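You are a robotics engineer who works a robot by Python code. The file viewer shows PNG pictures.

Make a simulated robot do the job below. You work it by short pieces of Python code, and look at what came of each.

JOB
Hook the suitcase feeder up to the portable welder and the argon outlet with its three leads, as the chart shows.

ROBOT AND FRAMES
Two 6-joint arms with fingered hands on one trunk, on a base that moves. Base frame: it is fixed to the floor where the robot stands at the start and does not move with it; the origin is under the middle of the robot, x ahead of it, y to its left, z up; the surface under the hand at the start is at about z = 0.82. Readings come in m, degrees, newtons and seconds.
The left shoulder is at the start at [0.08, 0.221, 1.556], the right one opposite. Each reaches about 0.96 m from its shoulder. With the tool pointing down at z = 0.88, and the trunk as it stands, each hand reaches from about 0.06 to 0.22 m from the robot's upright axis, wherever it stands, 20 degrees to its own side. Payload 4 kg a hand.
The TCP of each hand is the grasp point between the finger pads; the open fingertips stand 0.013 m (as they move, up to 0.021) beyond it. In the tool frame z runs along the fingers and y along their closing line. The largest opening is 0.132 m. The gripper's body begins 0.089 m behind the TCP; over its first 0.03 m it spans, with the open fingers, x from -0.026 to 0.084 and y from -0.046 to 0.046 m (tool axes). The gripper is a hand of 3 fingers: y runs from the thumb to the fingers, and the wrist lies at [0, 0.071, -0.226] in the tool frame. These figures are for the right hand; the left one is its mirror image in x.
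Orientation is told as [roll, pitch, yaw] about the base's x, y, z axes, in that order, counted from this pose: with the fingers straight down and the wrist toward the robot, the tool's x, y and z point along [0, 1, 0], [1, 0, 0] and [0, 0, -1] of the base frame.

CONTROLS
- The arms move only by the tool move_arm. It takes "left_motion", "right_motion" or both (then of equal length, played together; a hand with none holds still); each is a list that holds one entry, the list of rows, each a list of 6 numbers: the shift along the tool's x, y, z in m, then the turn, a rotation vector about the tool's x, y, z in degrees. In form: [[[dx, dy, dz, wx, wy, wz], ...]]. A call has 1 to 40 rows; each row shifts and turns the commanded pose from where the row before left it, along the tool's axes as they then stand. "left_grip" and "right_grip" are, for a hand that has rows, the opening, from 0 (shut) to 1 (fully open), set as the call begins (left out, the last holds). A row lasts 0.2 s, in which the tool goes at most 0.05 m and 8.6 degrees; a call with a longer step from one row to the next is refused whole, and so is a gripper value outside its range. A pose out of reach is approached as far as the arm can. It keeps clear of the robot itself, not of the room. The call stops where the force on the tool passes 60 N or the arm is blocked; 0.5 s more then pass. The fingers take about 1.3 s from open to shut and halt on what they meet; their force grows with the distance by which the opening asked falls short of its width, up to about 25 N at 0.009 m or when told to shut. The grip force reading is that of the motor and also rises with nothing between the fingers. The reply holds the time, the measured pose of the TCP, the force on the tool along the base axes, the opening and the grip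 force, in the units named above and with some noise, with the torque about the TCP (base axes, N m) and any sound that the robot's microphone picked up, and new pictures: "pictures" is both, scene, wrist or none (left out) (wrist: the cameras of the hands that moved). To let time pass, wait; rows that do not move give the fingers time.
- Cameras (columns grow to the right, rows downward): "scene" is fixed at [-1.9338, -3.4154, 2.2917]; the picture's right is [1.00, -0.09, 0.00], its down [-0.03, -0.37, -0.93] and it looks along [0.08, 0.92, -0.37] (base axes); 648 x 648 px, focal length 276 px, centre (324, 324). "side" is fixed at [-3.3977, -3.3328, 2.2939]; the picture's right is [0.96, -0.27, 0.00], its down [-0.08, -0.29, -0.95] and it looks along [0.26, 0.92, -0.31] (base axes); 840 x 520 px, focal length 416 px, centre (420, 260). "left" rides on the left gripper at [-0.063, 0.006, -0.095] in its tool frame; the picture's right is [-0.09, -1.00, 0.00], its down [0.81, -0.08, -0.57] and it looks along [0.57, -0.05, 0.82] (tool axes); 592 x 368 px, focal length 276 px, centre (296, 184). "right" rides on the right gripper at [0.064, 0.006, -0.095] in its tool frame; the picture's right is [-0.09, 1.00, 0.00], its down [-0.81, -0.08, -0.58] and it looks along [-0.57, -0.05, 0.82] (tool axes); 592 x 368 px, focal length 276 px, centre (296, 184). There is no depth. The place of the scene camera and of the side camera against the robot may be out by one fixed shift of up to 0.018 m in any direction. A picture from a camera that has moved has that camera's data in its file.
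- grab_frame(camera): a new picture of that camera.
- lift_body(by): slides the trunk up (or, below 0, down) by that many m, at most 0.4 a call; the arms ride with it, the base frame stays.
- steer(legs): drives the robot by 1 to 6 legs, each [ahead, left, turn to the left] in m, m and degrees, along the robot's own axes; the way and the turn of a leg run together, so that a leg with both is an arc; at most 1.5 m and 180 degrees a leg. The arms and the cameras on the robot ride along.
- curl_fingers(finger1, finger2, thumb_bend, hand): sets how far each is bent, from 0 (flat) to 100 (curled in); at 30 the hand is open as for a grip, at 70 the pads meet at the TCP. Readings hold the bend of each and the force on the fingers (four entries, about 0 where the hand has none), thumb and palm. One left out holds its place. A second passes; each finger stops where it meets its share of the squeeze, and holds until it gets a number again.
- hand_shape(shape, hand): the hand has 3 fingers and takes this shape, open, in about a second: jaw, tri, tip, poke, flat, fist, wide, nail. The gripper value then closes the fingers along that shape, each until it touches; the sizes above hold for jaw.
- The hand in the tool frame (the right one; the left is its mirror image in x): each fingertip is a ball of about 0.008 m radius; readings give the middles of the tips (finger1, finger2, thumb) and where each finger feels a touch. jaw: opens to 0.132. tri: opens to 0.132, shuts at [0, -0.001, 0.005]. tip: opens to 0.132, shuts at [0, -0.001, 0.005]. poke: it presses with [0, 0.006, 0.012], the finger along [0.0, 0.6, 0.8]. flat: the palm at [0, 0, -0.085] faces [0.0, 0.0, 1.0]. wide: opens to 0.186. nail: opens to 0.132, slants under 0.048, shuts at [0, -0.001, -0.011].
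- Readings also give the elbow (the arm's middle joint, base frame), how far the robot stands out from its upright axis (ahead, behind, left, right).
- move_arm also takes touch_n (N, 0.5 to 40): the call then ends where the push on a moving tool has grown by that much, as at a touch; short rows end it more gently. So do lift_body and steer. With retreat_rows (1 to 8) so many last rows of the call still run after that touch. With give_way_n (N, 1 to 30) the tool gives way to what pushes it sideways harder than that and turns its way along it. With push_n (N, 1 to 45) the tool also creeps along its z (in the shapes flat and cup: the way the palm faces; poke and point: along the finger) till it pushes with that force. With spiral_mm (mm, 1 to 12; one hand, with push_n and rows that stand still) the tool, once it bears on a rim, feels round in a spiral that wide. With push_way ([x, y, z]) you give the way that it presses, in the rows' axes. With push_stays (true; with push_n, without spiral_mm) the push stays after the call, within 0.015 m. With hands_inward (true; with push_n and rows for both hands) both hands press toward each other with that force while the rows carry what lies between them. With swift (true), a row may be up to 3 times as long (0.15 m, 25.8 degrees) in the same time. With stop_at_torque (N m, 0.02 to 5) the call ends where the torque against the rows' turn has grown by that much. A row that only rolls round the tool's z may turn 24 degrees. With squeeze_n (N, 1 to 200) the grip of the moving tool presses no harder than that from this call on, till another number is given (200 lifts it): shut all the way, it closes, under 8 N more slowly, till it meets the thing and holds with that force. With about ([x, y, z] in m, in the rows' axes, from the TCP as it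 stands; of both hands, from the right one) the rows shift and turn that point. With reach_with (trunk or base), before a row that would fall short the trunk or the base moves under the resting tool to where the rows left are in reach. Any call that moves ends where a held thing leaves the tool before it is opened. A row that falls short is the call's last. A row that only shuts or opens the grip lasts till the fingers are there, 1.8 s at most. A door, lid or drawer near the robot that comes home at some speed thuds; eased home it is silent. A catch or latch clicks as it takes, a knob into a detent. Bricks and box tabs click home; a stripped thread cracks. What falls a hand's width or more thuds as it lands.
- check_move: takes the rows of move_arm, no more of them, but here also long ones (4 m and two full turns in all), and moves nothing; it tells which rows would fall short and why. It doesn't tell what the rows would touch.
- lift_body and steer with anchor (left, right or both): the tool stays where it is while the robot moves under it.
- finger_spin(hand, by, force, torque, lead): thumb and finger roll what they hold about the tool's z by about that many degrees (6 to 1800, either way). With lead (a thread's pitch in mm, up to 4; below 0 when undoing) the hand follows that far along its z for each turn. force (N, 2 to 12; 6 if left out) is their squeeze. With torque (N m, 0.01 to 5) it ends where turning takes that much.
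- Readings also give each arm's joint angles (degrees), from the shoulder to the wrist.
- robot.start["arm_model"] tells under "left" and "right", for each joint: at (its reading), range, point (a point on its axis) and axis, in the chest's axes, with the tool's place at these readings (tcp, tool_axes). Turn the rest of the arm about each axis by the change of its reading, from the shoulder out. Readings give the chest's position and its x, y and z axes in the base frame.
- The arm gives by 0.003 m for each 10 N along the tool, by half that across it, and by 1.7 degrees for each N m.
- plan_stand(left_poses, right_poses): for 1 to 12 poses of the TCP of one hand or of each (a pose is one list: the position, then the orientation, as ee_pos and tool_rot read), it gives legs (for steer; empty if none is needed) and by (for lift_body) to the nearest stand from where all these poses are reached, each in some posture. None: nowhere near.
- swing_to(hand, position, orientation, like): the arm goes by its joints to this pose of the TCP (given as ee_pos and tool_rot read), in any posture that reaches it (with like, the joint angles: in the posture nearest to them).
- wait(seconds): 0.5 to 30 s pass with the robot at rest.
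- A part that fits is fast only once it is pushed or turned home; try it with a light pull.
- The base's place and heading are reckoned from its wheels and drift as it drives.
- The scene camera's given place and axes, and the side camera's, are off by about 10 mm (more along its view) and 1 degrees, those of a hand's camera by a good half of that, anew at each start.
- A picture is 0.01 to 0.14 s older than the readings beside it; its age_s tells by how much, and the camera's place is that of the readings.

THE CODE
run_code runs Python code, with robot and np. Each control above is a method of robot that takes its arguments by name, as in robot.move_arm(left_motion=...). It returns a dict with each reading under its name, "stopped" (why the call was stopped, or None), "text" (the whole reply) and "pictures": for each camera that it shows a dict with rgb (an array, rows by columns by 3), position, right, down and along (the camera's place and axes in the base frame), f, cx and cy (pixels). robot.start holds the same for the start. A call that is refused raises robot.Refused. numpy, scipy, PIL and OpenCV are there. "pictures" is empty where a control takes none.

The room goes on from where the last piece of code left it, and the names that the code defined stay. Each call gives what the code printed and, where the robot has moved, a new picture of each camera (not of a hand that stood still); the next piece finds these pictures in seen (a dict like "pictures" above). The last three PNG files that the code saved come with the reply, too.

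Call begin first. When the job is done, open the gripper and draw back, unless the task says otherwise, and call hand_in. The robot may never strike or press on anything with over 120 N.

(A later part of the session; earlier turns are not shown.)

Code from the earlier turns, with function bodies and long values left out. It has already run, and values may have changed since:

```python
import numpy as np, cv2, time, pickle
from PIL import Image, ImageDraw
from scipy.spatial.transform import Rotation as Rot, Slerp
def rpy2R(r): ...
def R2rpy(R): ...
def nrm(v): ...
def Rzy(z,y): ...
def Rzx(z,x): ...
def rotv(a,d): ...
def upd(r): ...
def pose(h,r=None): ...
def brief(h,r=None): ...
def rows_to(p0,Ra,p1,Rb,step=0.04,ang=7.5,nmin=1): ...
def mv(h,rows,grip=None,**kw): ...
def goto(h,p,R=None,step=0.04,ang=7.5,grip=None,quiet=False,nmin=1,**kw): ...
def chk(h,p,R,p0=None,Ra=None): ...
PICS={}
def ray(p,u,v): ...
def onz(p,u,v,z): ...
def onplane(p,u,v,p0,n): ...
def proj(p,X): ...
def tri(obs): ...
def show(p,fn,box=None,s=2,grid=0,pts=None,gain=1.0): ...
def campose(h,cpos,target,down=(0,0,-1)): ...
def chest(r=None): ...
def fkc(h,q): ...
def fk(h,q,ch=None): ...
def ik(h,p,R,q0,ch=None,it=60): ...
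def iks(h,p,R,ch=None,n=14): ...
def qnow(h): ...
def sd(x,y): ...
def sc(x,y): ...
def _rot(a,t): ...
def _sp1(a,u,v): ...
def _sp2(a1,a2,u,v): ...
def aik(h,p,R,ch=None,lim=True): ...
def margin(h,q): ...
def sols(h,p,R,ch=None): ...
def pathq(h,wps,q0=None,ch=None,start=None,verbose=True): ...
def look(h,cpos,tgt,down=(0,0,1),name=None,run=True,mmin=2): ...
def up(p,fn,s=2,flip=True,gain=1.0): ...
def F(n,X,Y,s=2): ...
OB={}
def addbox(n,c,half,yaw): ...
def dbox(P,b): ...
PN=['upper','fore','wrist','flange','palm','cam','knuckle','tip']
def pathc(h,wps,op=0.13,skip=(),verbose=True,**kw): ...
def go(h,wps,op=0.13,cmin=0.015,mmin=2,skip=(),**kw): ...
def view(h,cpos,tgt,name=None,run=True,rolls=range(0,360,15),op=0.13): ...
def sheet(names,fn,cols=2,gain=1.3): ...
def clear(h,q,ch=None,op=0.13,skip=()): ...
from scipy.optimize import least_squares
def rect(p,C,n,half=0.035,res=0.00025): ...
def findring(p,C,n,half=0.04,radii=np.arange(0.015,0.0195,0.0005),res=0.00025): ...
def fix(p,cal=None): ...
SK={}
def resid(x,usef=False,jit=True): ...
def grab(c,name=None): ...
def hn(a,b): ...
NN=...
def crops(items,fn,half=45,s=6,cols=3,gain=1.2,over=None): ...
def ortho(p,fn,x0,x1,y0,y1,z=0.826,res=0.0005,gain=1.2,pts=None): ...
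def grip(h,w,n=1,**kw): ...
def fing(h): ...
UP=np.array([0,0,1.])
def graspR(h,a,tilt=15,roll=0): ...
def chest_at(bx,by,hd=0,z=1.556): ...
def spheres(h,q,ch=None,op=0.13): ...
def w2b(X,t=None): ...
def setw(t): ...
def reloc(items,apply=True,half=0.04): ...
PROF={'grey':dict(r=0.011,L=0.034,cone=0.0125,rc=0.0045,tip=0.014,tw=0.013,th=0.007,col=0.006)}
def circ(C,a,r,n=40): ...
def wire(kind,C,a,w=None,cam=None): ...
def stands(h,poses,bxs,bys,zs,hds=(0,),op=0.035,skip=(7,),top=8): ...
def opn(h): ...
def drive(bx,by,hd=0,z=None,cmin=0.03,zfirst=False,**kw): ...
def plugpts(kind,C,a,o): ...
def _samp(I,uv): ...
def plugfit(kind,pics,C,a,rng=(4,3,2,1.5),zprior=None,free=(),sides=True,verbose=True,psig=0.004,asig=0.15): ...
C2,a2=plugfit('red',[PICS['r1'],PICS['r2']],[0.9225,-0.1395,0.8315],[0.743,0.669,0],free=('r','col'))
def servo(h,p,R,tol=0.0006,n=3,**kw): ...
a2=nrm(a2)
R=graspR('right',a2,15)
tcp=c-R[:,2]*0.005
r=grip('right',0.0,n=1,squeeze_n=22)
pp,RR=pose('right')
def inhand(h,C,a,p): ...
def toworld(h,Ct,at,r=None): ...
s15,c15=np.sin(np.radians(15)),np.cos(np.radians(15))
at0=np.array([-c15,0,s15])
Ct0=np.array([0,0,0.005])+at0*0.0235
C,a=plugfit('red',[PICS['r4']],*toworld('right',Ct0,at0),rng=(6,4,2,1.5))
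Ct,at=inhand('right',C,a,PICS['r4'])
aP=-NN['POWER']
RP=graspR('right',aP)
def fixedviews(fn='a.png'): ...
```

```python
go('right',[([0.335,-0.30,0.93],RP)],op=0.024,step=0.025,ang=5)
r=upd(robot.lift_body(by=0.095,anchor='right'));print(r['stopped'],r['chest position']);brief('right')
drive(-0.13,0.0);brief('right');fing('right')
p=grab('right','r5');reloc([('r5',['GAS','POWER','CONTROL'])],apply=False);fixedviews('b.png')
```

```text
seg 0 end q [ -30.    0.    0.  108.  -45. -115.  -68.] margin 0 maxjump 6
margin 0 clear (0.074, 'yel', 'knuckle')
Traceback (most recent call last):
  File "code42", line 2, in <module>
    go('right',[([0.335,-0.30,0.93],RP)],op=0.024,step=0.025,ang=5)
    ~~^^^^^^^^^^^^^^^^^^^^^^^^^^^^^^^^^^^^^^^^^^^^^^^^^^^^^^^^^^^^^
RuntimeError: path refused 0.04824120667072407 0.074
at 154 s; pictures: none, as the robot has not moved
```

```python
r=upd(robot.lift_body(by=0.10,anchor='right'));print(r['stopped'],r['chest position']);brief('right')
go('right',[([0.335,-0.31,0.93],graspR('right',[0.97,0.24,0]))],op=0.024,step=0.025,ang=5)
drive(-0.13,0.0);brief('right');fing('right')
go('right',[([0.34,-0.095,0.92],RP)],op=0.024,step=0.025,ang=5)
p=grab('right','r5');reloc([('r5',['GAS','POWER','CONTROL'])],apply=False);fixedviews('b.png')
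```

```text
None [-0.1255, -0.1988, 1.5491]
right t 156.7 pos [0.3701, -0.3254, 1.0525] rot [-15.0, 0.2, 121.9] F [-0.6, 0.0, -1.5] T [0.03, -0.07, -0.03] open 0.0221 gf 21.7 q [-19.6, -2.8, 0.0, 115.6, -36.4, -89.4, -103.3] stopped None
seg 0 end q [-27.  -5.   0.  97. -42. -90. -71.] margin 25 maxjump 5
margin 25 clear (0.09, 'yel', 'knuckle')
right t 159.1 pos [0.3371, -0.3113, 0.9295] rot [-15.0, 0.3, 103.9] F [-0.4, 0.1, -0.9] T [0.01, -0.03, 0.02] open 0.0217 gf 21.8 q [-27.3, -5.3, 0.0, 97.6, -42.4, -89.7, -71.1] stopped None
drive clear (0.066, 'yel', 'tip', 'right')
base [-0.125, -0.0109, 1.2] None
right t 161.8 pos [0.3349, -0.1192, 0.9294] rot [-15.0, -0.1, 104.0] F [0.1, 0.0, -0.1] T [-0.01, -0.05, -0.01] open 0.0218 gf 22.0 q [-27.1, -5.4, 0.0, 97.7, -42.2, -89.5, -71.1] stopped None
right jaw open 0.0218 bend [65.0, 65.0, 63.0] tips [[0.0127, 0.0174, 0.0053], [-0.012, 0.0157, 0.0041], [-0.0008, -0.0192, 0.0029]] ff [10.4, 8.9, 0.0, 0.1, 19.3, 0.0] gf 22.0
    right_touch [[0.0085, 0.0122, 0.0051], [-0.0112, 0.0109, 0.0052], [0.0005, -0.0134, 0.0043]]
seg 0 end q [ -31.    2.    0.   88.  -41. -102.  -54.] margin 13 maxjump 4
margin 13 clear (0.062, 'yel', 'tip')
right t 163.3 pos [0.3404, -0.0963, 0.9208] rot [-14.9, -0.1, 87.0] F [0.1, -0.2, -1.3] T [-0.03, 0.01, 0.05] open 0.0218 gf 22.0 q [-30.9, 1.4, 0.0, 89.0, -40.8, -102.1, -54.2] stopped None
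r5 GAS r 0.015 s 2325 off mm [0.2 2.7 2.8]
r5 POWER r 0.0155 s 3061 off mm [0.1 0.9 2.4]
r5 CONTROL r 0.019 s 306 off mm [ -0.9 -14.9   5.7]
world shift mm [ 7.8581 -9.9214] deg -3.207604537237435 res px [-4.7  1.2 -5.3  4.6 10.3  2.1]
at 163 s; pictures: scene, right, left, side, b.png
```

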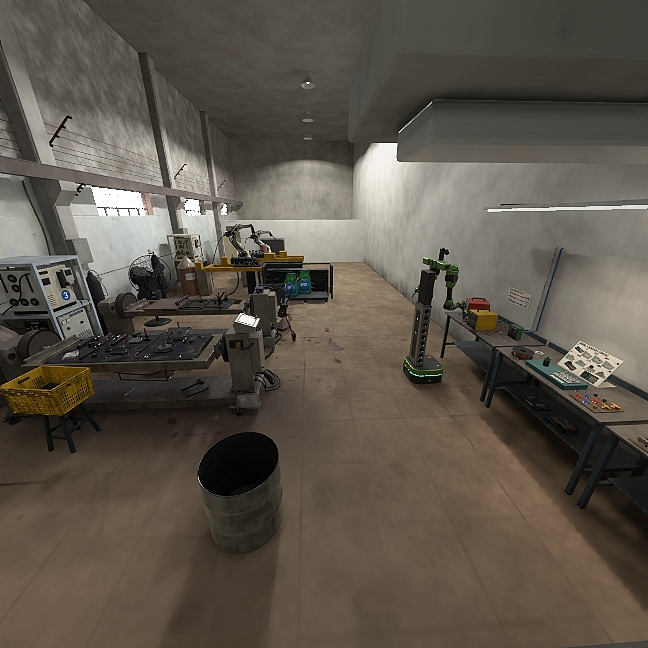

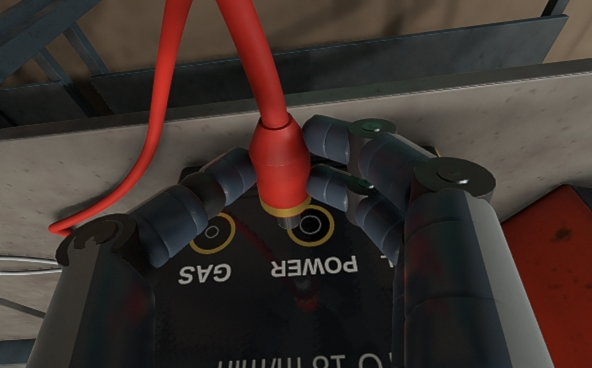

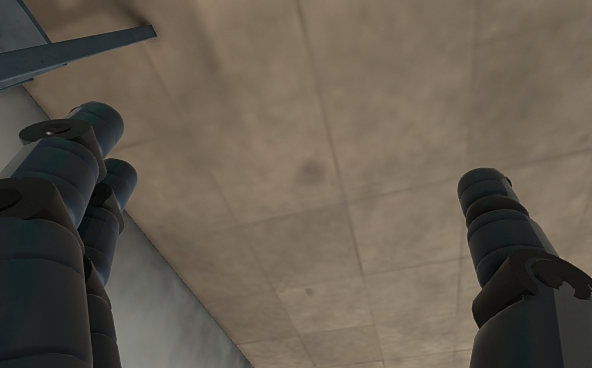

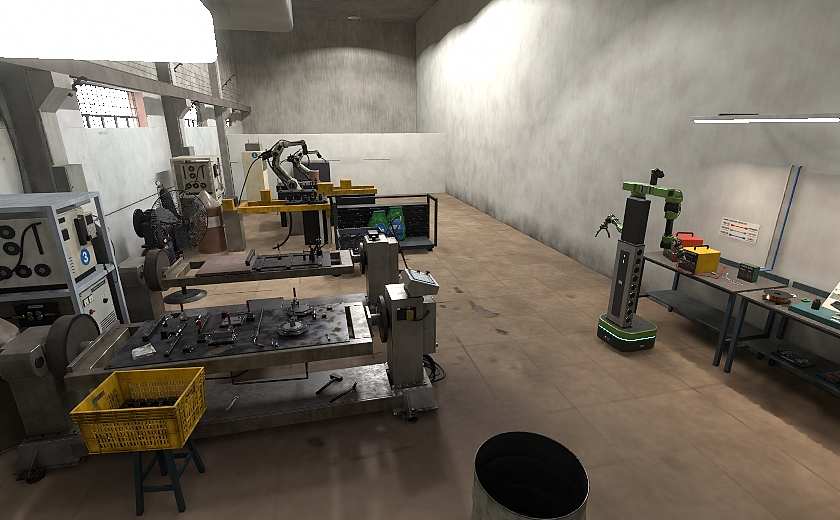

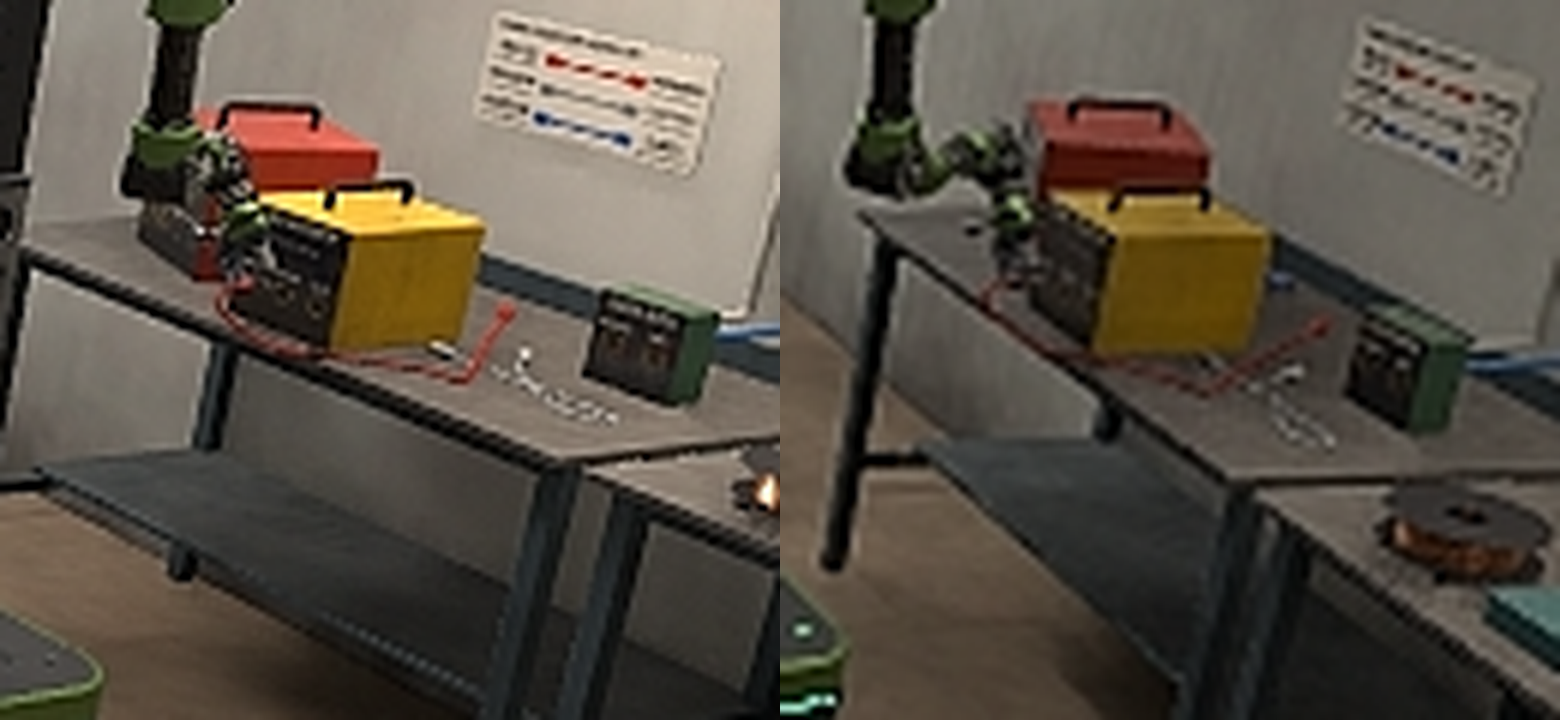

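```python
OTHER={'on':True}
def clear(h,q,ch=None,op=0.13,skip=()):
    S=spheres(h,q,ch,op);S=S[~np.isin(S[:,4],skip)];best=(9,'','')
    cp,cR=ch or chest()
    B=dict(OB);B['column']=(cp+cR@np.array([-0.12,0,-0.7]),np.array([0.085,0.095,0.7]),cR)
    for n,b in B.items():
        d=dbox(S[:,:3],b)-S[:,3];i=d.argmin()
        if d[i]<best[0]: best=(round(float(d[i]),3),n,PN[int(S[i,4])])
    if OTHER['on']:
        o='left' if h=='right' else 'right';T=spheres(o,qnow(o),ch,opn(o))
        D=np.linalg.norm(S[:,None,:3]-T[None,:,:3],axis=2)-S[:,None,3]-T[None,:,3]-0.01
        i,j=np.unravel_index(D.argmin(),D.shape)
        if D[i,j]<best[0]: best=(round(float(D[i,j]),3),'other '+PN[int(T[j,4])],PN[int(S[i,4])])
    return best
go('left',[([0.15,0.58,1.05],rpy2R([0,0,-60])),([0.28,0.33,1.0],rpy2R([15,0,-120]))])
for cpos in ([0.30,0.14,0.94],[0.33,0.15,0.93],[0.27,0.12,0.93],[0.25,0.12,0.89]):
    print(cpos);view('left',cpos,[0.39,-0.095,0.90],run=False)
```

```text
seg 0 end q [  51.    3.    0.  109.  -37.  -94. -121.] margin 19 maxjump 3
seg 1 end q [  18.  -18.    0.  120.  -18.  -64. -131.] margin 22 maxjump 3
margin 19 clear (0.042, 'column', 'upper')
left t 165.2 pos [0.1516, 0.5783, 1.0492] rot [-0.1, 0.0, -59.6] F [0.2, -0.1, 0.4] T [0.02, 0.01, 0.04] open 0.1316 gf 0.1 q [51.0, 3.0, 0.0, 110.3, -36.8, -94.9, -121.2] stopped None
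left t 167.6 pos [0.2778, 0.3299, 0.9999] rot [15.0, 0.2, -120.2] F [0.5, -0.3, -0.9] T [0.03, 0.0, 0.02] open 0.1316 gf 0.0 q [18.5, -18.8, 0.0, 121.3, -17.2, -63.4, -132.0] stopped None
[0.3, 0.14, 0.94]
view roll 345 margin 25 clear 0.032 [0.3396 0.0349 0.9194] [  46.4397  -10.9003 -160.4672]
[0.33, 0.15, 0.93]
view roll 315 margin 27 clear 0.028 [0.355  0.0397 0.9145] [  48.7567  -40.6212 -164.4812]
[0.27, 0.12, 0.93]
view roll 345 margin 27 clear 0.031 [0.3245 0.0211 0.9135] [  48.562   -10.8413 -152.6556]
[0.25, 0.12, 0.89]
view roll 345 margin 27 clear 0.037 [0.3117 0.024  0.8917] [  57.8911  -10.4103 -150.4765]
at 168 s; pictures: scene, left, side
```

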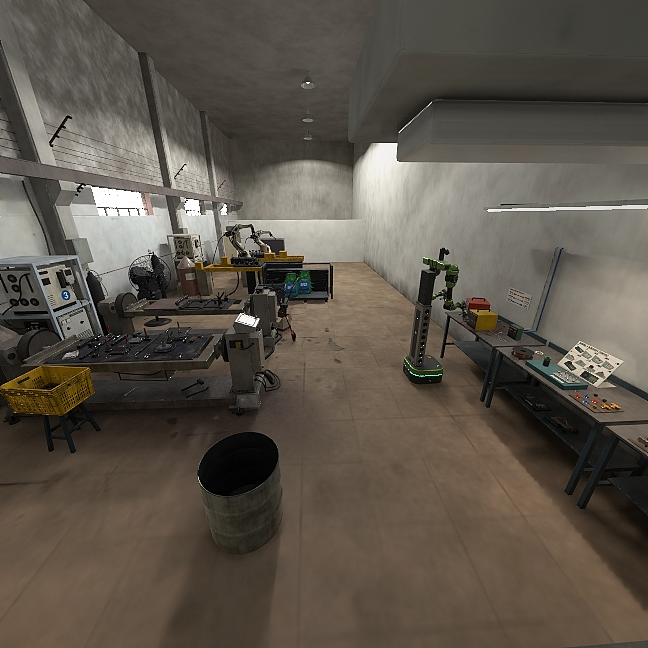

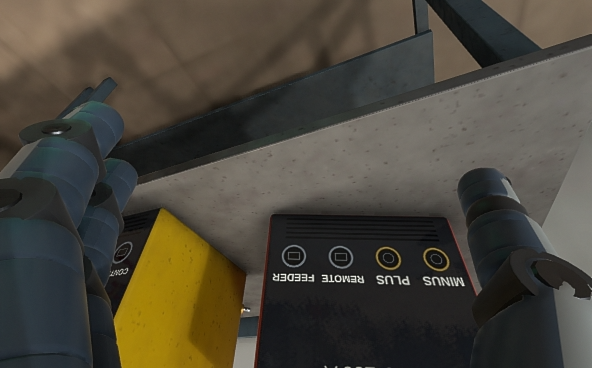

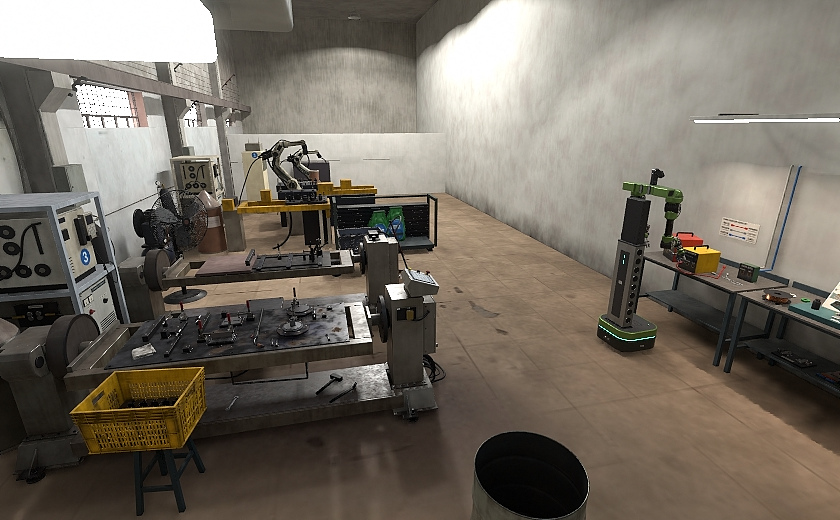

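```python
grab('left','l0')
view('left',[0.28,0.145,0.90],[0.39,-0.095,0.895],'l1')
go('right',[([0.345,-0.115,0.885],RP)],op=0.024,step=0.02);grab('right','r6');grab('left','l2')
go('right',[([0.372,-0.10,0.885],RP)],op=0.024,step=0.02,skip=(7,));grab('right','r7');grab('left','l3')
sheet(['l1','r6','l3','r7'],'a.png')
```

```text
view roll 330 margin 21 clear 0.033 [0.3263 0.0408 0.8954] [  55.323   -25.576  -158.2743]
seg 0 end q [  -1.   -8.    0.   82.   42.  -41. -151.] margin 21 maxjump 6
margin 21 clear (0.033, 'table', 'tip')
left t 169.8 pos [0.3258, 0.0432, 0.8954] rot [55.5, -25.8, -158.4] F [-0.2, -0.6, 0.2] T [0.01, 0.0, 0.0] open 0.1316 gf 0.1 q [-0.9, -8.4, 0.0, 82.4, 42.7, -40.8, -151.2] stopped None
seg 0 end q [-28.   2.   0.  82. -41. -96. -52.] margin 16 maxjump 4
margin 16 clear (0.052, 'other tip', 'knuckle')
right t 170.9 pos [0.3432, -0.1153, 0.8857] rot [-15.0, 0.0, 86.5] F [-0.1, 0.6, -1.4] T [-0.02, -0.03, 0.01] open 0.0218 gf 21.9 q [-28.5, 1.1, 0.0, 83.3, -40.6, -96.3, -51.8] stopped None
seg 0 end q [-28.   7.   0.  76. -41. -95. -51.] margin 20 maxjump 7
margin 20 clear (0.036, 'yel', 'knuckle')
right t 171.9 pos [0.3731, -0.0992, 0.8847] rot [-15.0, 0.0, 86.5] F [-0.9, 0.2, -0.6] T [-0.01, 0.01, -0.01] open 0.0218 gf 22.3 q [-28.4, 6.7, 0.0, 76.8, -40.6, -95.6, -51.2] stopped None
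at 172 s; pictures: scene, right, left, side, a.png
```

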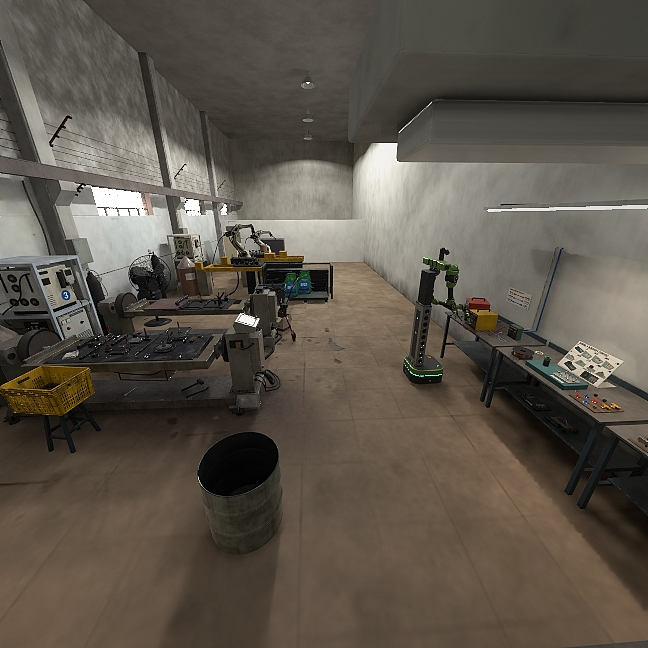

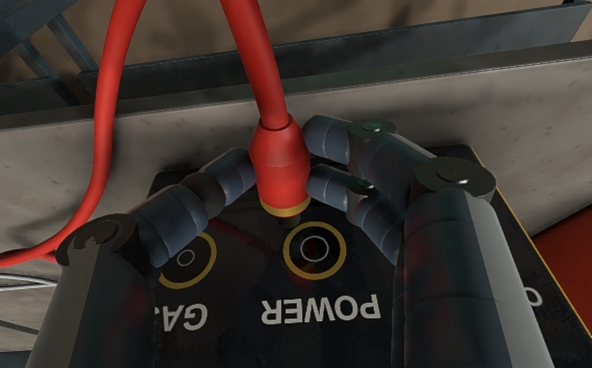

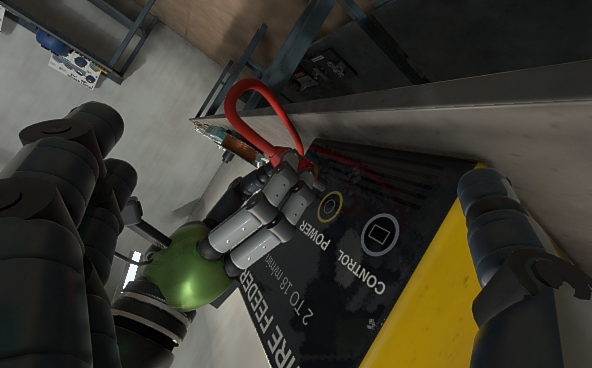

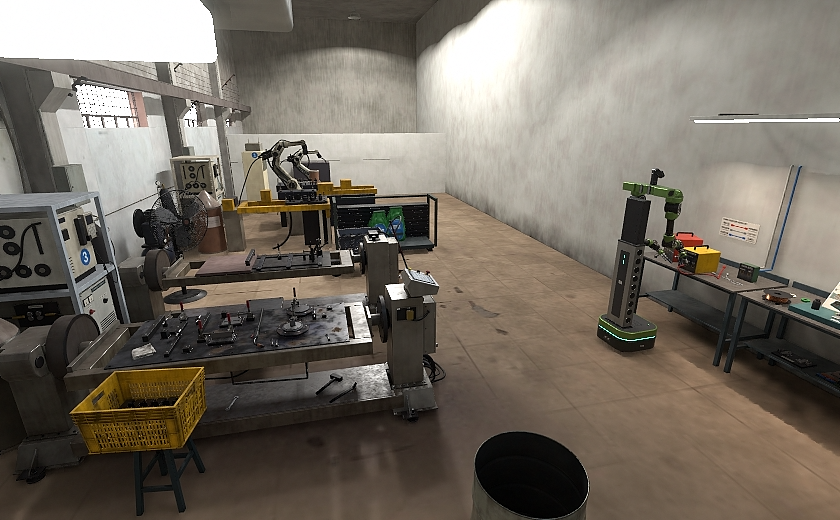

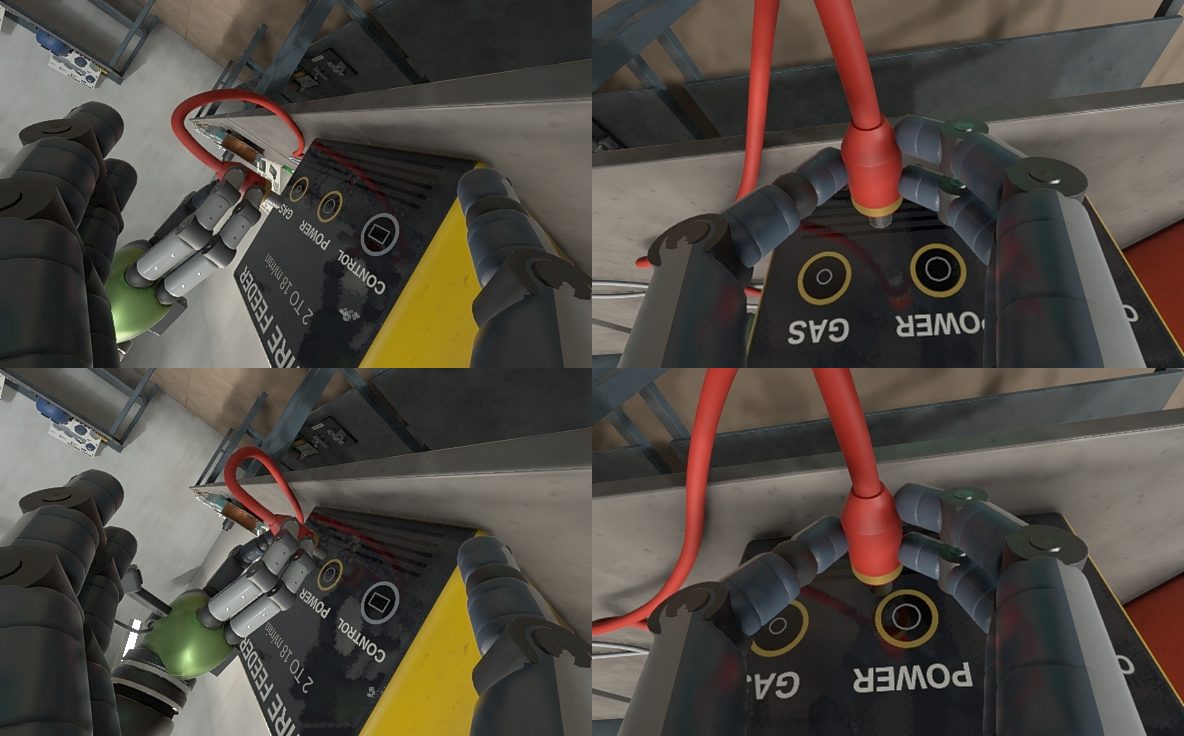

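```python
reloc([('r6',['GAS','POWER']),('r7',['POWER']),('l1',['CONTROL','POWER','GAS']),('l0',['FEEDER','REMOTE','PLUS','MINUS'])],half=0.034)
def sock(k,names):
    obs=[]
    for n in names:
        uv,r,s,X=findring(PICS[n],SK[k],NN[k],half=0.03);obs.append((PICS[n],*uv));print(n,'r',round(r,4),'s',int(s),'off',np.round((X-SK[k])*1e3,1))
    X,res=tri(obs);print(k,X,'off',np.round((X-SK[k])*1e3,1),res);return X
X=sock('POWER',['r5','r6','r7']);X=sock('POWER',['r6','r7','l1'])
for n in ['r5','r6','r7']:
    C,a=plugfit('red',[PICS[n]],*toworld('right',Ct,at,PICS[n]['state']));print(inhand('right',C,a,PICS[n]))
C,a=toworld('right',*inhand('right',C,a,PICS['r7']),PICS['l2']['state'])
crops([('r6',C),('l2',C)],'a.png',half=40,s=8,cols=2,over=wire('red',C,a),gain=1.5)
C,a=toworld('right',*inhand('right',C,a,PICS['l2']),PICS['l1']['state'])
crops([('l1',C)],'b.png',half=40,s=8,cols=1,over=wire('red',C,a),gain=1.5)
```

```text
r6 GAS r 0.0155 s 3806 off mm [0.2 2.7 1.8]
r6 POWER r 0.0155 s 4116 off mm [0.1 1.3 1.6]
r7 POWER r 0.015 s 3463 off mm [0.1 1.5 1.7]
l1 CONTROL r 0.0155 s 3215 off mm [0.  0.2 0.4]
l1 POWER r 0.0155 s 3316 off mm [0.  0.8 0.7]
l1 GAS r 0.0155 s 3085 off mm [0.1 2.  0.9]
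l0 FEEDER r 0.0155 s 4451 off mm [0.3 0.7 1.1]
l0 REMOTE r 0.0155 s 4362 off mm [0.4 0.8 0.8]
l0 PLUS r 0.0155 s 4975 off mm [0.5 1.2 0.5]
l0 MINUS r 0.0155 s 4979 off mm [0.7 1.7 0.1]
world shift mm [0.3173 5.1395] deg 0.17086084192055626 res px [-1.4 -1.6 -0.8 -1.5 -0.9 -1.6  2.2  0.8  1.7  0.2  1.2 -0.1  0.6 -0.7  0.4 -0.5  0.1 -0.4 -0.1 -0.3]
r5 r 0.0155 s 3118 off [-0.  -0.1  1.5]
r6 r 0.0155 s 4210 off [0.  0.4 1. ]
r7 r 0.0155 s 3472 off [0.  0.4 0.9]
POWER [ 0.4287 -0.092   0.8954] off [1.  0.2 0.6] [array([ 0.4, -0.3]), array([-0.3,  0.1]), array([-0.2,  0.3])]
r6 r 0.0155 s 4210 off [0.  0.4 1. ]
r7 r 0.0155 s 3472 off [0.  0.4 0.9]
l1 r 0.0155 s 3346 off [-0.1 -2.5  0.6]
POWER [ 0.4261 -0.0919  0.8961] off [-1.5  0.3  1.3] [array([-0.1, -0.5]), array([-0.4, -0.7]), array([-0. ,  0.7])]
red C [ 0.3595 -0.0985  0.9202] a [ 0.9935 -0.101  -0.0528] n 41 med px 0.21 sd mm [0.5  0.13 0.26] deg [0.3 0.5] {}
(array([-0.0184, -0.0012,  0.0056]), array([-0.9503, -0.049 ,  0.3074]))
red C [ 0.3688 -0.1179  0.8818] a [ 0.9958 -0.078   0.0488] n 44 med px 0.43 sd mm [0.57 0.16 0.29] deg [0.3 0.6] {}
(array([-0.0238, -0.0011,  0.0105]), array([-0.9773, -0.0171,  0.2113]))
red C [ 0.3993 -0.1021  0.881 ] a [ 0.9955 -0.0931  0.0201] n 39 med px 0.29 sd mm [0.83 0.2  0.4 ] deg [0.3 0.8] {}
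(array([-0.0244, -0.0013,  0.0104]), array([-0.9704, -0.0321,  0.2393]))
at 172 s; pictures: a.png, b.png
```

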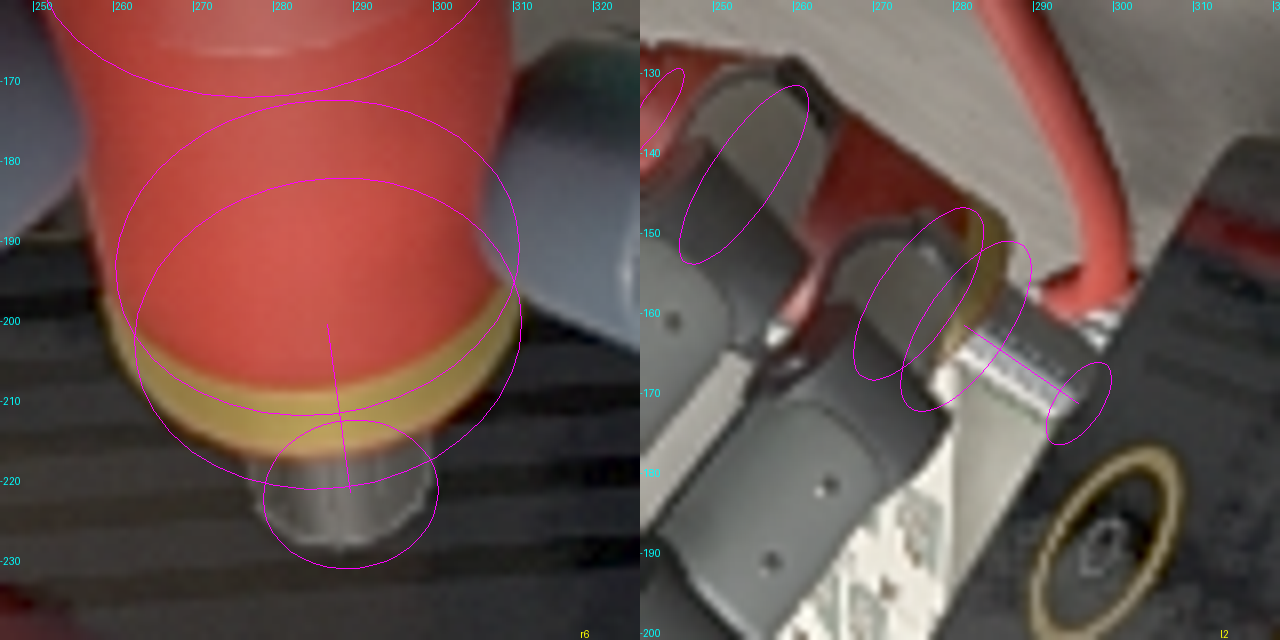

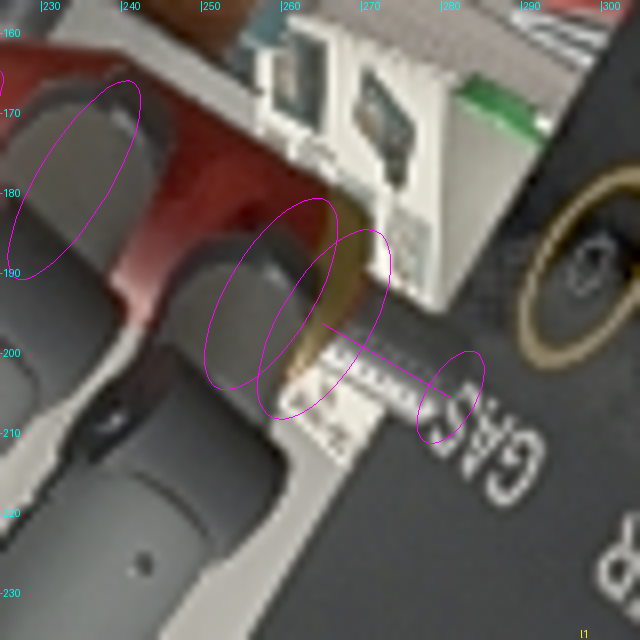

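```python
h7=r'''
def plugpts(kind,C,a,o,front=None):
    P=PROF[kind];a=nrm(a);C=np.array(C,float);r=P['r'];out=[]
    def sil(c,rr):
        v=o-c;v=v-a*(a@v);d=np.linalg.norm(v);v/=d;w=np.cross(a,v);cs=min(rr/d,0.99);sn=np.sqrt(1-cs*cs)
        return [(cs*v+s*sn*w) for s in (1,-1)],v,w,np.arccos(cs)
    S,v,w,am=sil(C,r)
    for s in np.linspace(P['col']+0.001,P['L']-0.001,12):
        for e in S: out.append((C-a*s+r*e,a,'side',e))
    rg=r+P.get('dr',0.0002)
    for s in (0.002,0.004):
        for e in S: out.append((C-a*s+rg*e,a,'gold',e))
    for t in np.linspace(-am*0.8,am*0.8,13):
        e=np.cos(t)*v+np.sin(t)*w;tg=np.cross(a,e)
        out.append((C-a*P['col']+rg*e,tg,'gold',-a))
        out.append((C+rg*e,tg,'gold',a))
    for t in np.linspace(-1.1,1.1,7):
        e=np.cos(t)*v+np.sin(t)*w;out.append((C-a*(P['L']+P['cone'])+P['rc']*e,np.cross(a,e),'end',-a))
    if 'rt' in P:
        S2,v,w,am=sil(C,P['rt'])
        for s in np.linspace(0.55,0.92,4)*P['tip']:
            for e in S2: out.append((C+a*s+P['rt']*e,a,'pin',e))
        for t in np.linspace(-0.9,0.9,5):
            e=np.cos(t)*v+np.sin(t)*w;out.append((C+a*P['tip']+P['rt']*e,np.cross(a,e),'pin',a))
    return out
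def chans(p,kind):
    I=cv2.GaussianBlur(p['rgb'].astype(np.float32),(0,0),0.5);s=I.sum(2)+30
    gold=np.minimum(I[...,1]-I[...,2],1.2*(I[...,0]-I[...,2]))/s*250
    L=np.log(I.mean(2)+12)*50
    body={'red':(I[...,0]-I[...,1])/s*130,'blue':(I[...,2]-I[...,0])/s*130}.get(kind,L)
    return np.dstack([gold,body,L])
def intool(p,h):
    pp,RR=pose(h,p['state']);q=dict(p)
    q.update(position=RR.T@(p['position']-pp),right=RR.T@p['right'],down=RR.T@p['down'],along=RR.T@p['along'])
    q['caps']=[]
    for t in p['state'][h+'_fingertips']:
        t=np.array(t);sg=np.sign(t[1]);j1=t+[0,sg*0.014,-0.013];j2=np.array([t[0],sg*0.05,-0.04])
        q['caps']+=[(t+(j1-t)*f,0.0098) for f in(0,.5,1)]+[(j1+(j2-j1)*f,0.012) for f in(.33,.66,1)]
    return q
def plugfit(kind,pics,C,a,rng=(4,3,2,1.5),zprior=None,free=(),verbose=True,psig=0.004,asig=0.15,use=('side','gold','end','pin')):
    C=np.array(C,float);a=nrm(a);C0=C.copy();a0=a.copy();Is=[chans(p,kind) for p in pics]
    for rg in rng:
        M=[]
        for k,(p,I) in enumerate(zip(pics,Is)):
            o=p['position']
            for j,(X,tg,ty,outw) in enumerate(plugpts(kind,C,a,o)):
                if ty not in use: continue
                d=nrm(X-o);hid=False
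                for c,rr in p.get('caps',[]):
                    t=(c-o)@d
                    if np.linalg.norm(o+d*t-c)<rr+0.0005 and t-0.006<np.linalg.norm(X-o): hid=True
                if ty=='pin':
                    if d@a>0:
                        Y=X-d*((X-C)@a)/(d@a)
                        if np.linalg.norm(Y-C)<PROF[kind]['r']+0.0012: hid=True
                if ty=='end' and d@a<-0.25: hid=True
                if hid: continue
                uv=proj(p,X);t=nrm(proj(p,X+tg*1e-3)-uv);n=np.array([-t[1],t[0]])
                if n@(proj(p,X+outw*1e-3)-uv)<0: n=-n
                if not(3<uv[0]<588 and 3<uv[1]<364): continue
                s=np.arange(-rg-0.5,rg+0.51,0.25);V=np.mean([_samp(I,uv+s[:,None]*n+dd*t) for dd in(-1,0,1)],0)
                D=V[4:]-V[:-4];s=s[2:-2]
                if ty=='gold': g=-D[:,0]
                elif ty=='side': g=-D[:,1] if kind!='grey' else np.abs(D[:,1])
                elif ty=='end': g=-D[:,2]
                else: g=np.abs(D[:,2])
                i=(g*np.exp(-s*s/(8*rg*rg))).argmax()
                if i in(0,len(g)-1) or g[i]<3: continue
                ds=0.125*(g[i-1]-g[i+1])/(g[i-1]-2*g[i]+g[i+1]-1e-9)
                M.append((k,j,uv+(s[i]+np.clip(ds,-.25,.25))*n,n,min(1,g[i]/9)*(0.6 if ty in('end','pin') else 1),ty))
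        e1=nrm(np.cross(a,[0.01,0.02,1]));e2=np.cross(a,e1);P0=dict(PROF[kind])
        def un(x):
            for i,f in enumerate(free): PROF[kind][f]=P0[f]+x[5+i]
            return C+x[:3],nrm(a+x[3]*e1+x[4]*e2)
        def f(x):
            c,b=un(x);pl=[plugpts(kind,c,b,p['position']) for p in pics]
            r=[(proj(pics[k],pl[k][j][0])-uv)@n*w/0.35 for k,j,uv,n,w,ty in M]
            r+=list((c-C0)/psig)+list((b-a0)/asig)+list(x[5:]/0.002)
            if zprior is not None: r+=[(c[2]-zprior)/0.0005,b[2]/0.015]
            return np.array(r)
        s=least_squares(f,np.zeros(5+len(free)),x_scale=[.001]*3+[.02]*2+[.001]*len(free),loss='soft_l1' if rg>2.5 else 'cauchy');C,a=un(s.x)
    if verbose:
        sd=np.sqrt(np.diag(np.linalg.inv(s.jac.T@s.jac+1e-9*np.eye(len(s.x)))))
        print(kind,'C',C,'a',a,'n',[sum(m[0]==k for m in M) for k in range(len(pics))],'med px %.2f'%(np.median(np.abs(s.fun[:len(M)]))*0.35),'sd mm',np.round(sd[:3]*1e3,2),'deg',np.round(np.degrees(sd[3:5]),1),{f:round(float(PROF[kind][f]),4) for f in free})
    return C,a
def anchor(p,k):
    """shift the picture's centre so that ring k is seen where SK says"""
    uv,r,s,X=findring(p,SK[k],NN[k],half=0.03);d=uv-proj(p,SK[k]);q=dict(p);q['cx']=p['cx']+d[0];q['cy']=p['cy']+d[1];print('anchor',k,'s',int(s),'px',np.round(d,1));return q
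def cropp(ps,X,fn,half=40,s=8,over=None,gain=1.4):
    for i,p in enumerate(ps): PICS['_%d'%i]=p
    crops([('_%d'%i,X) for i in range(len(ps))],fn,half,s,cols=min(2,len(ps)) if len(ps)!=3 else 3,gain=gain,over=over)
'''
open('h7.py','w').write(h7);exec(h7)
PROF['red'].update(r=0.012,col=0.006,L=0.0325,cone=0.0125,tip=0.0195,rt=0.006,rc=0.0055)
C,a=plugfit('red',[PICS['r1'],PICS['r2'],PICS['r3']],[0.9195,-0.1418,0.834],a2,free=('r','col','cone','tip','rt'))
cropp([PICS['r1'],PICS['r2'],PICS['r3']],C-a*0.012,'a.png',half=60,s=4,over=wire('red',C,a))
SK['POWER']=np.array([0.4275,-0.092,0.8957])
own=[intool(PICS[n],'right') for n in ('r6','r7')]
Ct,at=plugfit('red',own[:1],[-0.0215,-0.0012,0.0095],[-0.9725,-0.0357,0.23])
plugfit('red',[intool(PICS['r4'],'right')],Ct,at);plugfit('red',[intool(PICS['r5'],'right')],Ct,at)
oth=[intool(anchor(PICS[n],'POWER'),'right') for n in ('l1','l2')]
Ct,at=plugfit('red',own+oth,Ct,at)
cropp([own[0],oth[0],oth[1]],Ct,'b.png',half=40,s=6,over=wire('red',Ct,at))
```

```text
red C [ 0.9207 -0.1406  0.8312] a [ 0.7443  0.6677 -0.0139] n [67, 70, 56] med px 0.20 sd mm [0.12 0.11 0.17] deg [0.2 0.5] {'r': 0.0121, 'col': 0.0075, 'cone': 0.0134, 'tip': 0.0218, 'rt': 0.004}
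red C [-0.0199 -0.0022  0.0087] a [-0.9526 -0.062   0.2977] n [35] med px 0.23 sd mm [0.5  0.14 0.46] deg [0.3 0.5] {}
red C [-0.0236 -0.0013  0.0115] a [-0.9706 -0.0291  0.2389] n [39] med px 0.13 sd mm [0.49 0.12 0.44] deg [0.3 0.5] {}
red C [-0.0191 -0.0018  0.0065] a [-0.951  -0.065   0.3022] n [41] med px 0.27 sd mm [0.52 0.15 0.5 ] deg [0.3 0.5] {}
anchor POWER s 3355 px [-1.2 -1. ]
anchor POWER s 3442 px [-1.1 -1. ]
red C [-0.0223 -0.0028  0.0108] a [-0.964  -0.058   0.2595] n [37, 22, 32, 33] med px 0.25 sd mm [0.1  0.09 0.1 ] deg [0.3 0.2] {}
at 172 s; pictures: a.png, b.png
```

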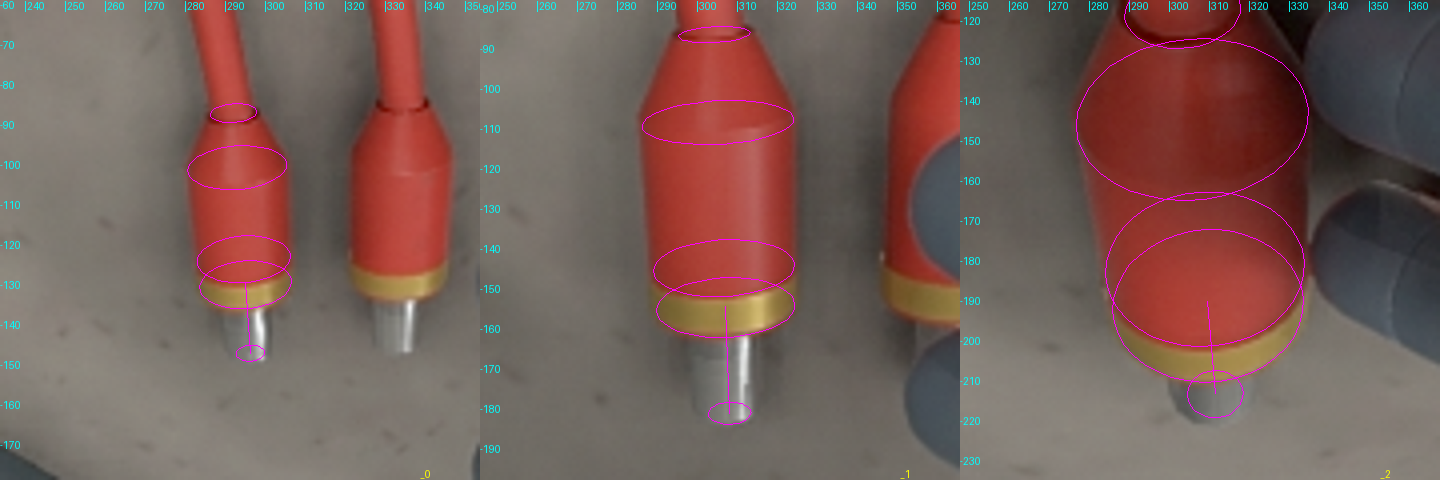

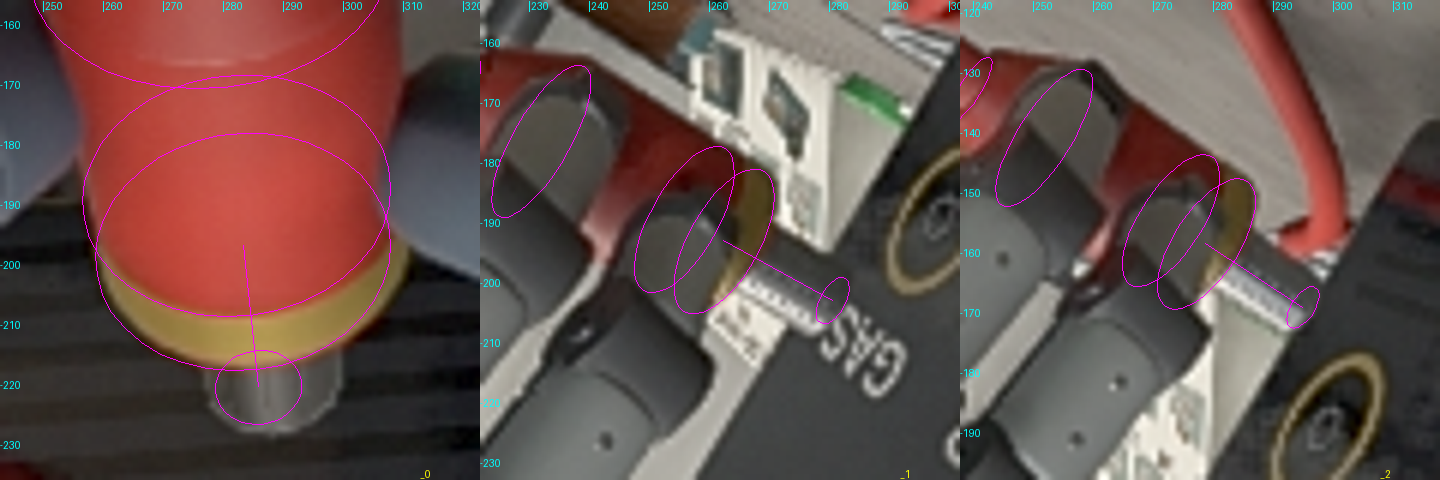

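```python
PROF['red'].update(r=0.0121,col=0.0075,L=0.0335,cone=0.0122,tip=0.0195,rt=0.006,rc=0.0055)
C,a=plugfit('red',[PICS['r1'],PICS['r2'],PICS['r3']],[0.9207,-0.1406,0.8312],a2,free=('r','col','cone','tip'),rng=(2,1.5,1.2))
for n in ('r4','r5','r6','r7'):
    plugfit('red',[intool(PICS[n],'right')],[-0.0228,-0.0013,0.0105],[-0.9706,-0.0291,0.2389],rng=(3,2,1.5))
Ct,at=plugfit('red',own+oth,[-0.0228,-0.0013,0.0105],[-0.9706,-0.0291,0.2389],rng=(3,2,1.5))
cropp([own[0],oth[0],oth[1]],Ct,'b.png',half=40,s=6,over=wire('red',Ct,at))
cropp([own[0]],Ct-at*0.015,'a.png',half=70,s=6,over=wire('red',Ct,at))
```

```text
red C [ 0.9208 -0.1406  0.8312] a [ 0.7466  0.6651 -0.0119] n [65, 66, 59] med px 0.18 sd mm [0.12 0.1  0.15] deg [0.2 0.5] {'r': 0.0121, 'col': 0.0075, 'cone': 0.0124, 'tip': 0.0203}
red C [-0.0231 -0.0013  0.011 ] a [-0.9696 -0.028   0.2432] n [43] med px 0.14 sd mm [0.6  0.15 0.59] deg [0.3 0.5] {}
red C [-0.0216 -0.0023  0.0088] a [-0.9622 -0.0537  0.2668] n [39] med px 0.17 sd mm [0.39 0.12 0.37] deg [0.3 0.4] {}
red C [-0.0201 -0.0023  0.0089] a [-0.9544 -0.0612  0.2922] n [40] med px 0.29 sd mm [0.64 0.15 0.62] deg [0.3 0.5] {}
red C [-0.0174 -0.0006  0.0028] a [-0.9723 -0.0423  0.23  ] n [42] med px 0.19 sd mm [0.46 0.11 0.45] deg [0.3 0.6] {}
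red C [-0.0223 -0.0026  0.0108] a [-0.9649 -0.0474  0.2583] n [36, 22, 35, 35] med px 0.23 sd mm [0.1  0.12 0.09] deg [0.3 0.2] {}
at 172 s; pictures: b.png, a.png
```

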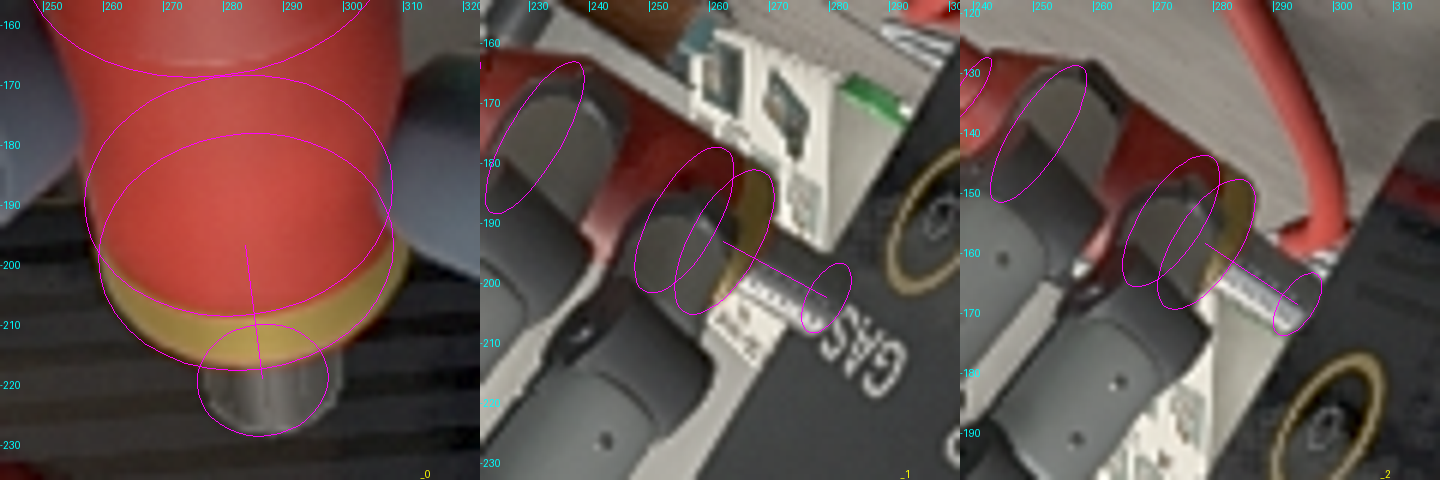

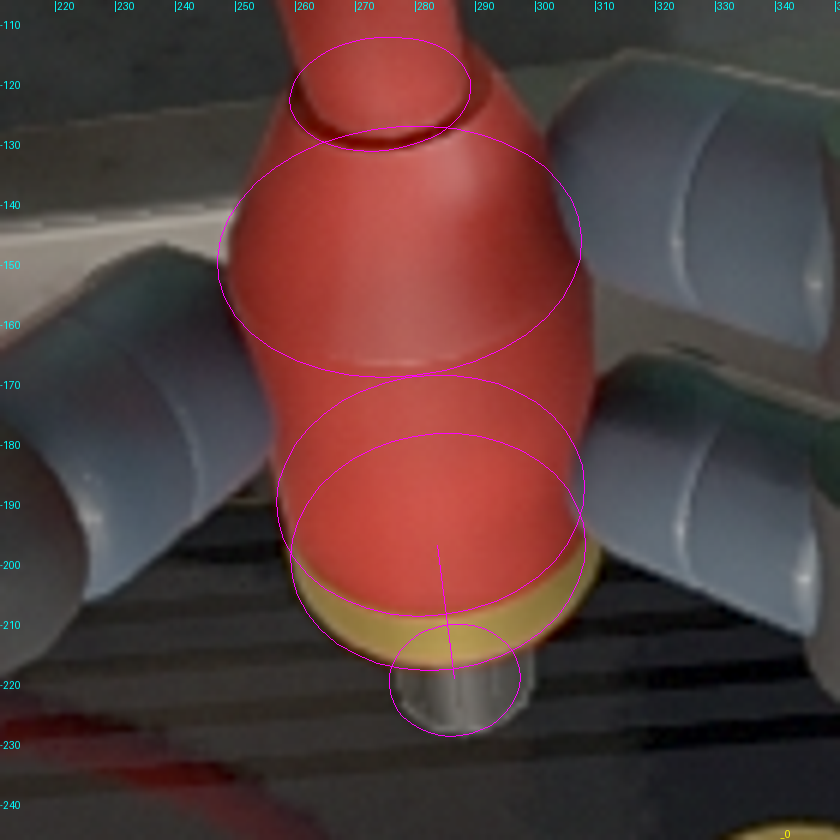

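```python
Ct=np.array([-0.0223,-0.0017,0.0107]);at=nrm([-0.966,-0.04,0.255])
def align(R,at,aw):
    v=R@at;ax=np.cross(v,aw);return Rot.from_rotvec(ax/max(np.linalg.norm(ax),1e-9)*np.arcsin(np.linalg.norm(ax))).as_matrix()@R
def inspose(k,kind,Ct,at,R,gap):
    aw=-NN[k];R=align(R,at,aw);return SK[k]-aw*(gap+PROF[kind]['tip'])-R@Ct,R
aP=-NN['POWER']
p_,R_=inspose('POWER','red',Ct,at,graspR('right',aP),0.004);print(p_,R2rpy(R_))
goto('right',p_-aP*0.01,R_,step=0.01);servo('right',p_,R_,step=0.005,touch_n=4)
def both(k,kind,h,tag,Ct,at,w=None,half=40,anch=True):
    o='left' if h=='right' else 'right'
    A=grab(h,tag+'o');B=grab(o,tag+'x')
    C,a=toworld(h,Ct,at);ww=None if w is None else pose(h)[1]@w
    L=wire(kind,C,a,ww)+[circ(SK[k],NN[k],0.0155),circ(SK[k],NN[k],0.0005)]
    cropp([A,B],SK[k]+NN[k]*0.012,'a.png',half=half,s=int(360/half),over=L,gain=1.6)
    cropp([A,B],SK[k]+NN[k]*0.012,'b.png',half=half,s=int(360/half),gain=1.6)
    d=C+a*PROF[kind]['tip']-SK[k];aw=-NN[k];lf=np.cross(UP,aw)
    print('tip: depth %.1f left %.1f up %.1f mm; angle left %.1f up %.1f'%(d@aw*1e3,d@lf*1e3,d[2]*1e3,np.degrees(a@lf),np.degrees(a[2])))
both('POWER','red','right','i1',Ct,at)
```

```text
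[ 0.3789 -0.0886  0.9004] [-14.7875  -0.0043  89.176 ]
right t 173.2 pos [0.3708, -0.0885, 0.9012] rot [-14.9, 0.1, 89.2] F [0.1, 0.0, -1.2] T [0.0, -0.01, 0.05] open 0.0218 gf 21.8 q [-29.9, 5.8, 0.0, 80.5, -41.1, -96.9, -54.1] stopped None
right t 175.5 pos [0.3777, -0.0873, 0.9004] rot [-14.4, 0.1, 89.4] F [0.5, -0.2, -1.1] T [-0.02, 0.0, 0.01] open 0.0218 gf 22.1 q [-29.2, 7.4, 0.0, 78.7, -41.0, -96.6, -54.9] stopped None
tip: depth -5.3 left 1.4 up -0.3 mm; angle left 0.2 up -0.4
at 176 s; pictures: scene, right, side, a.png, b.png
```

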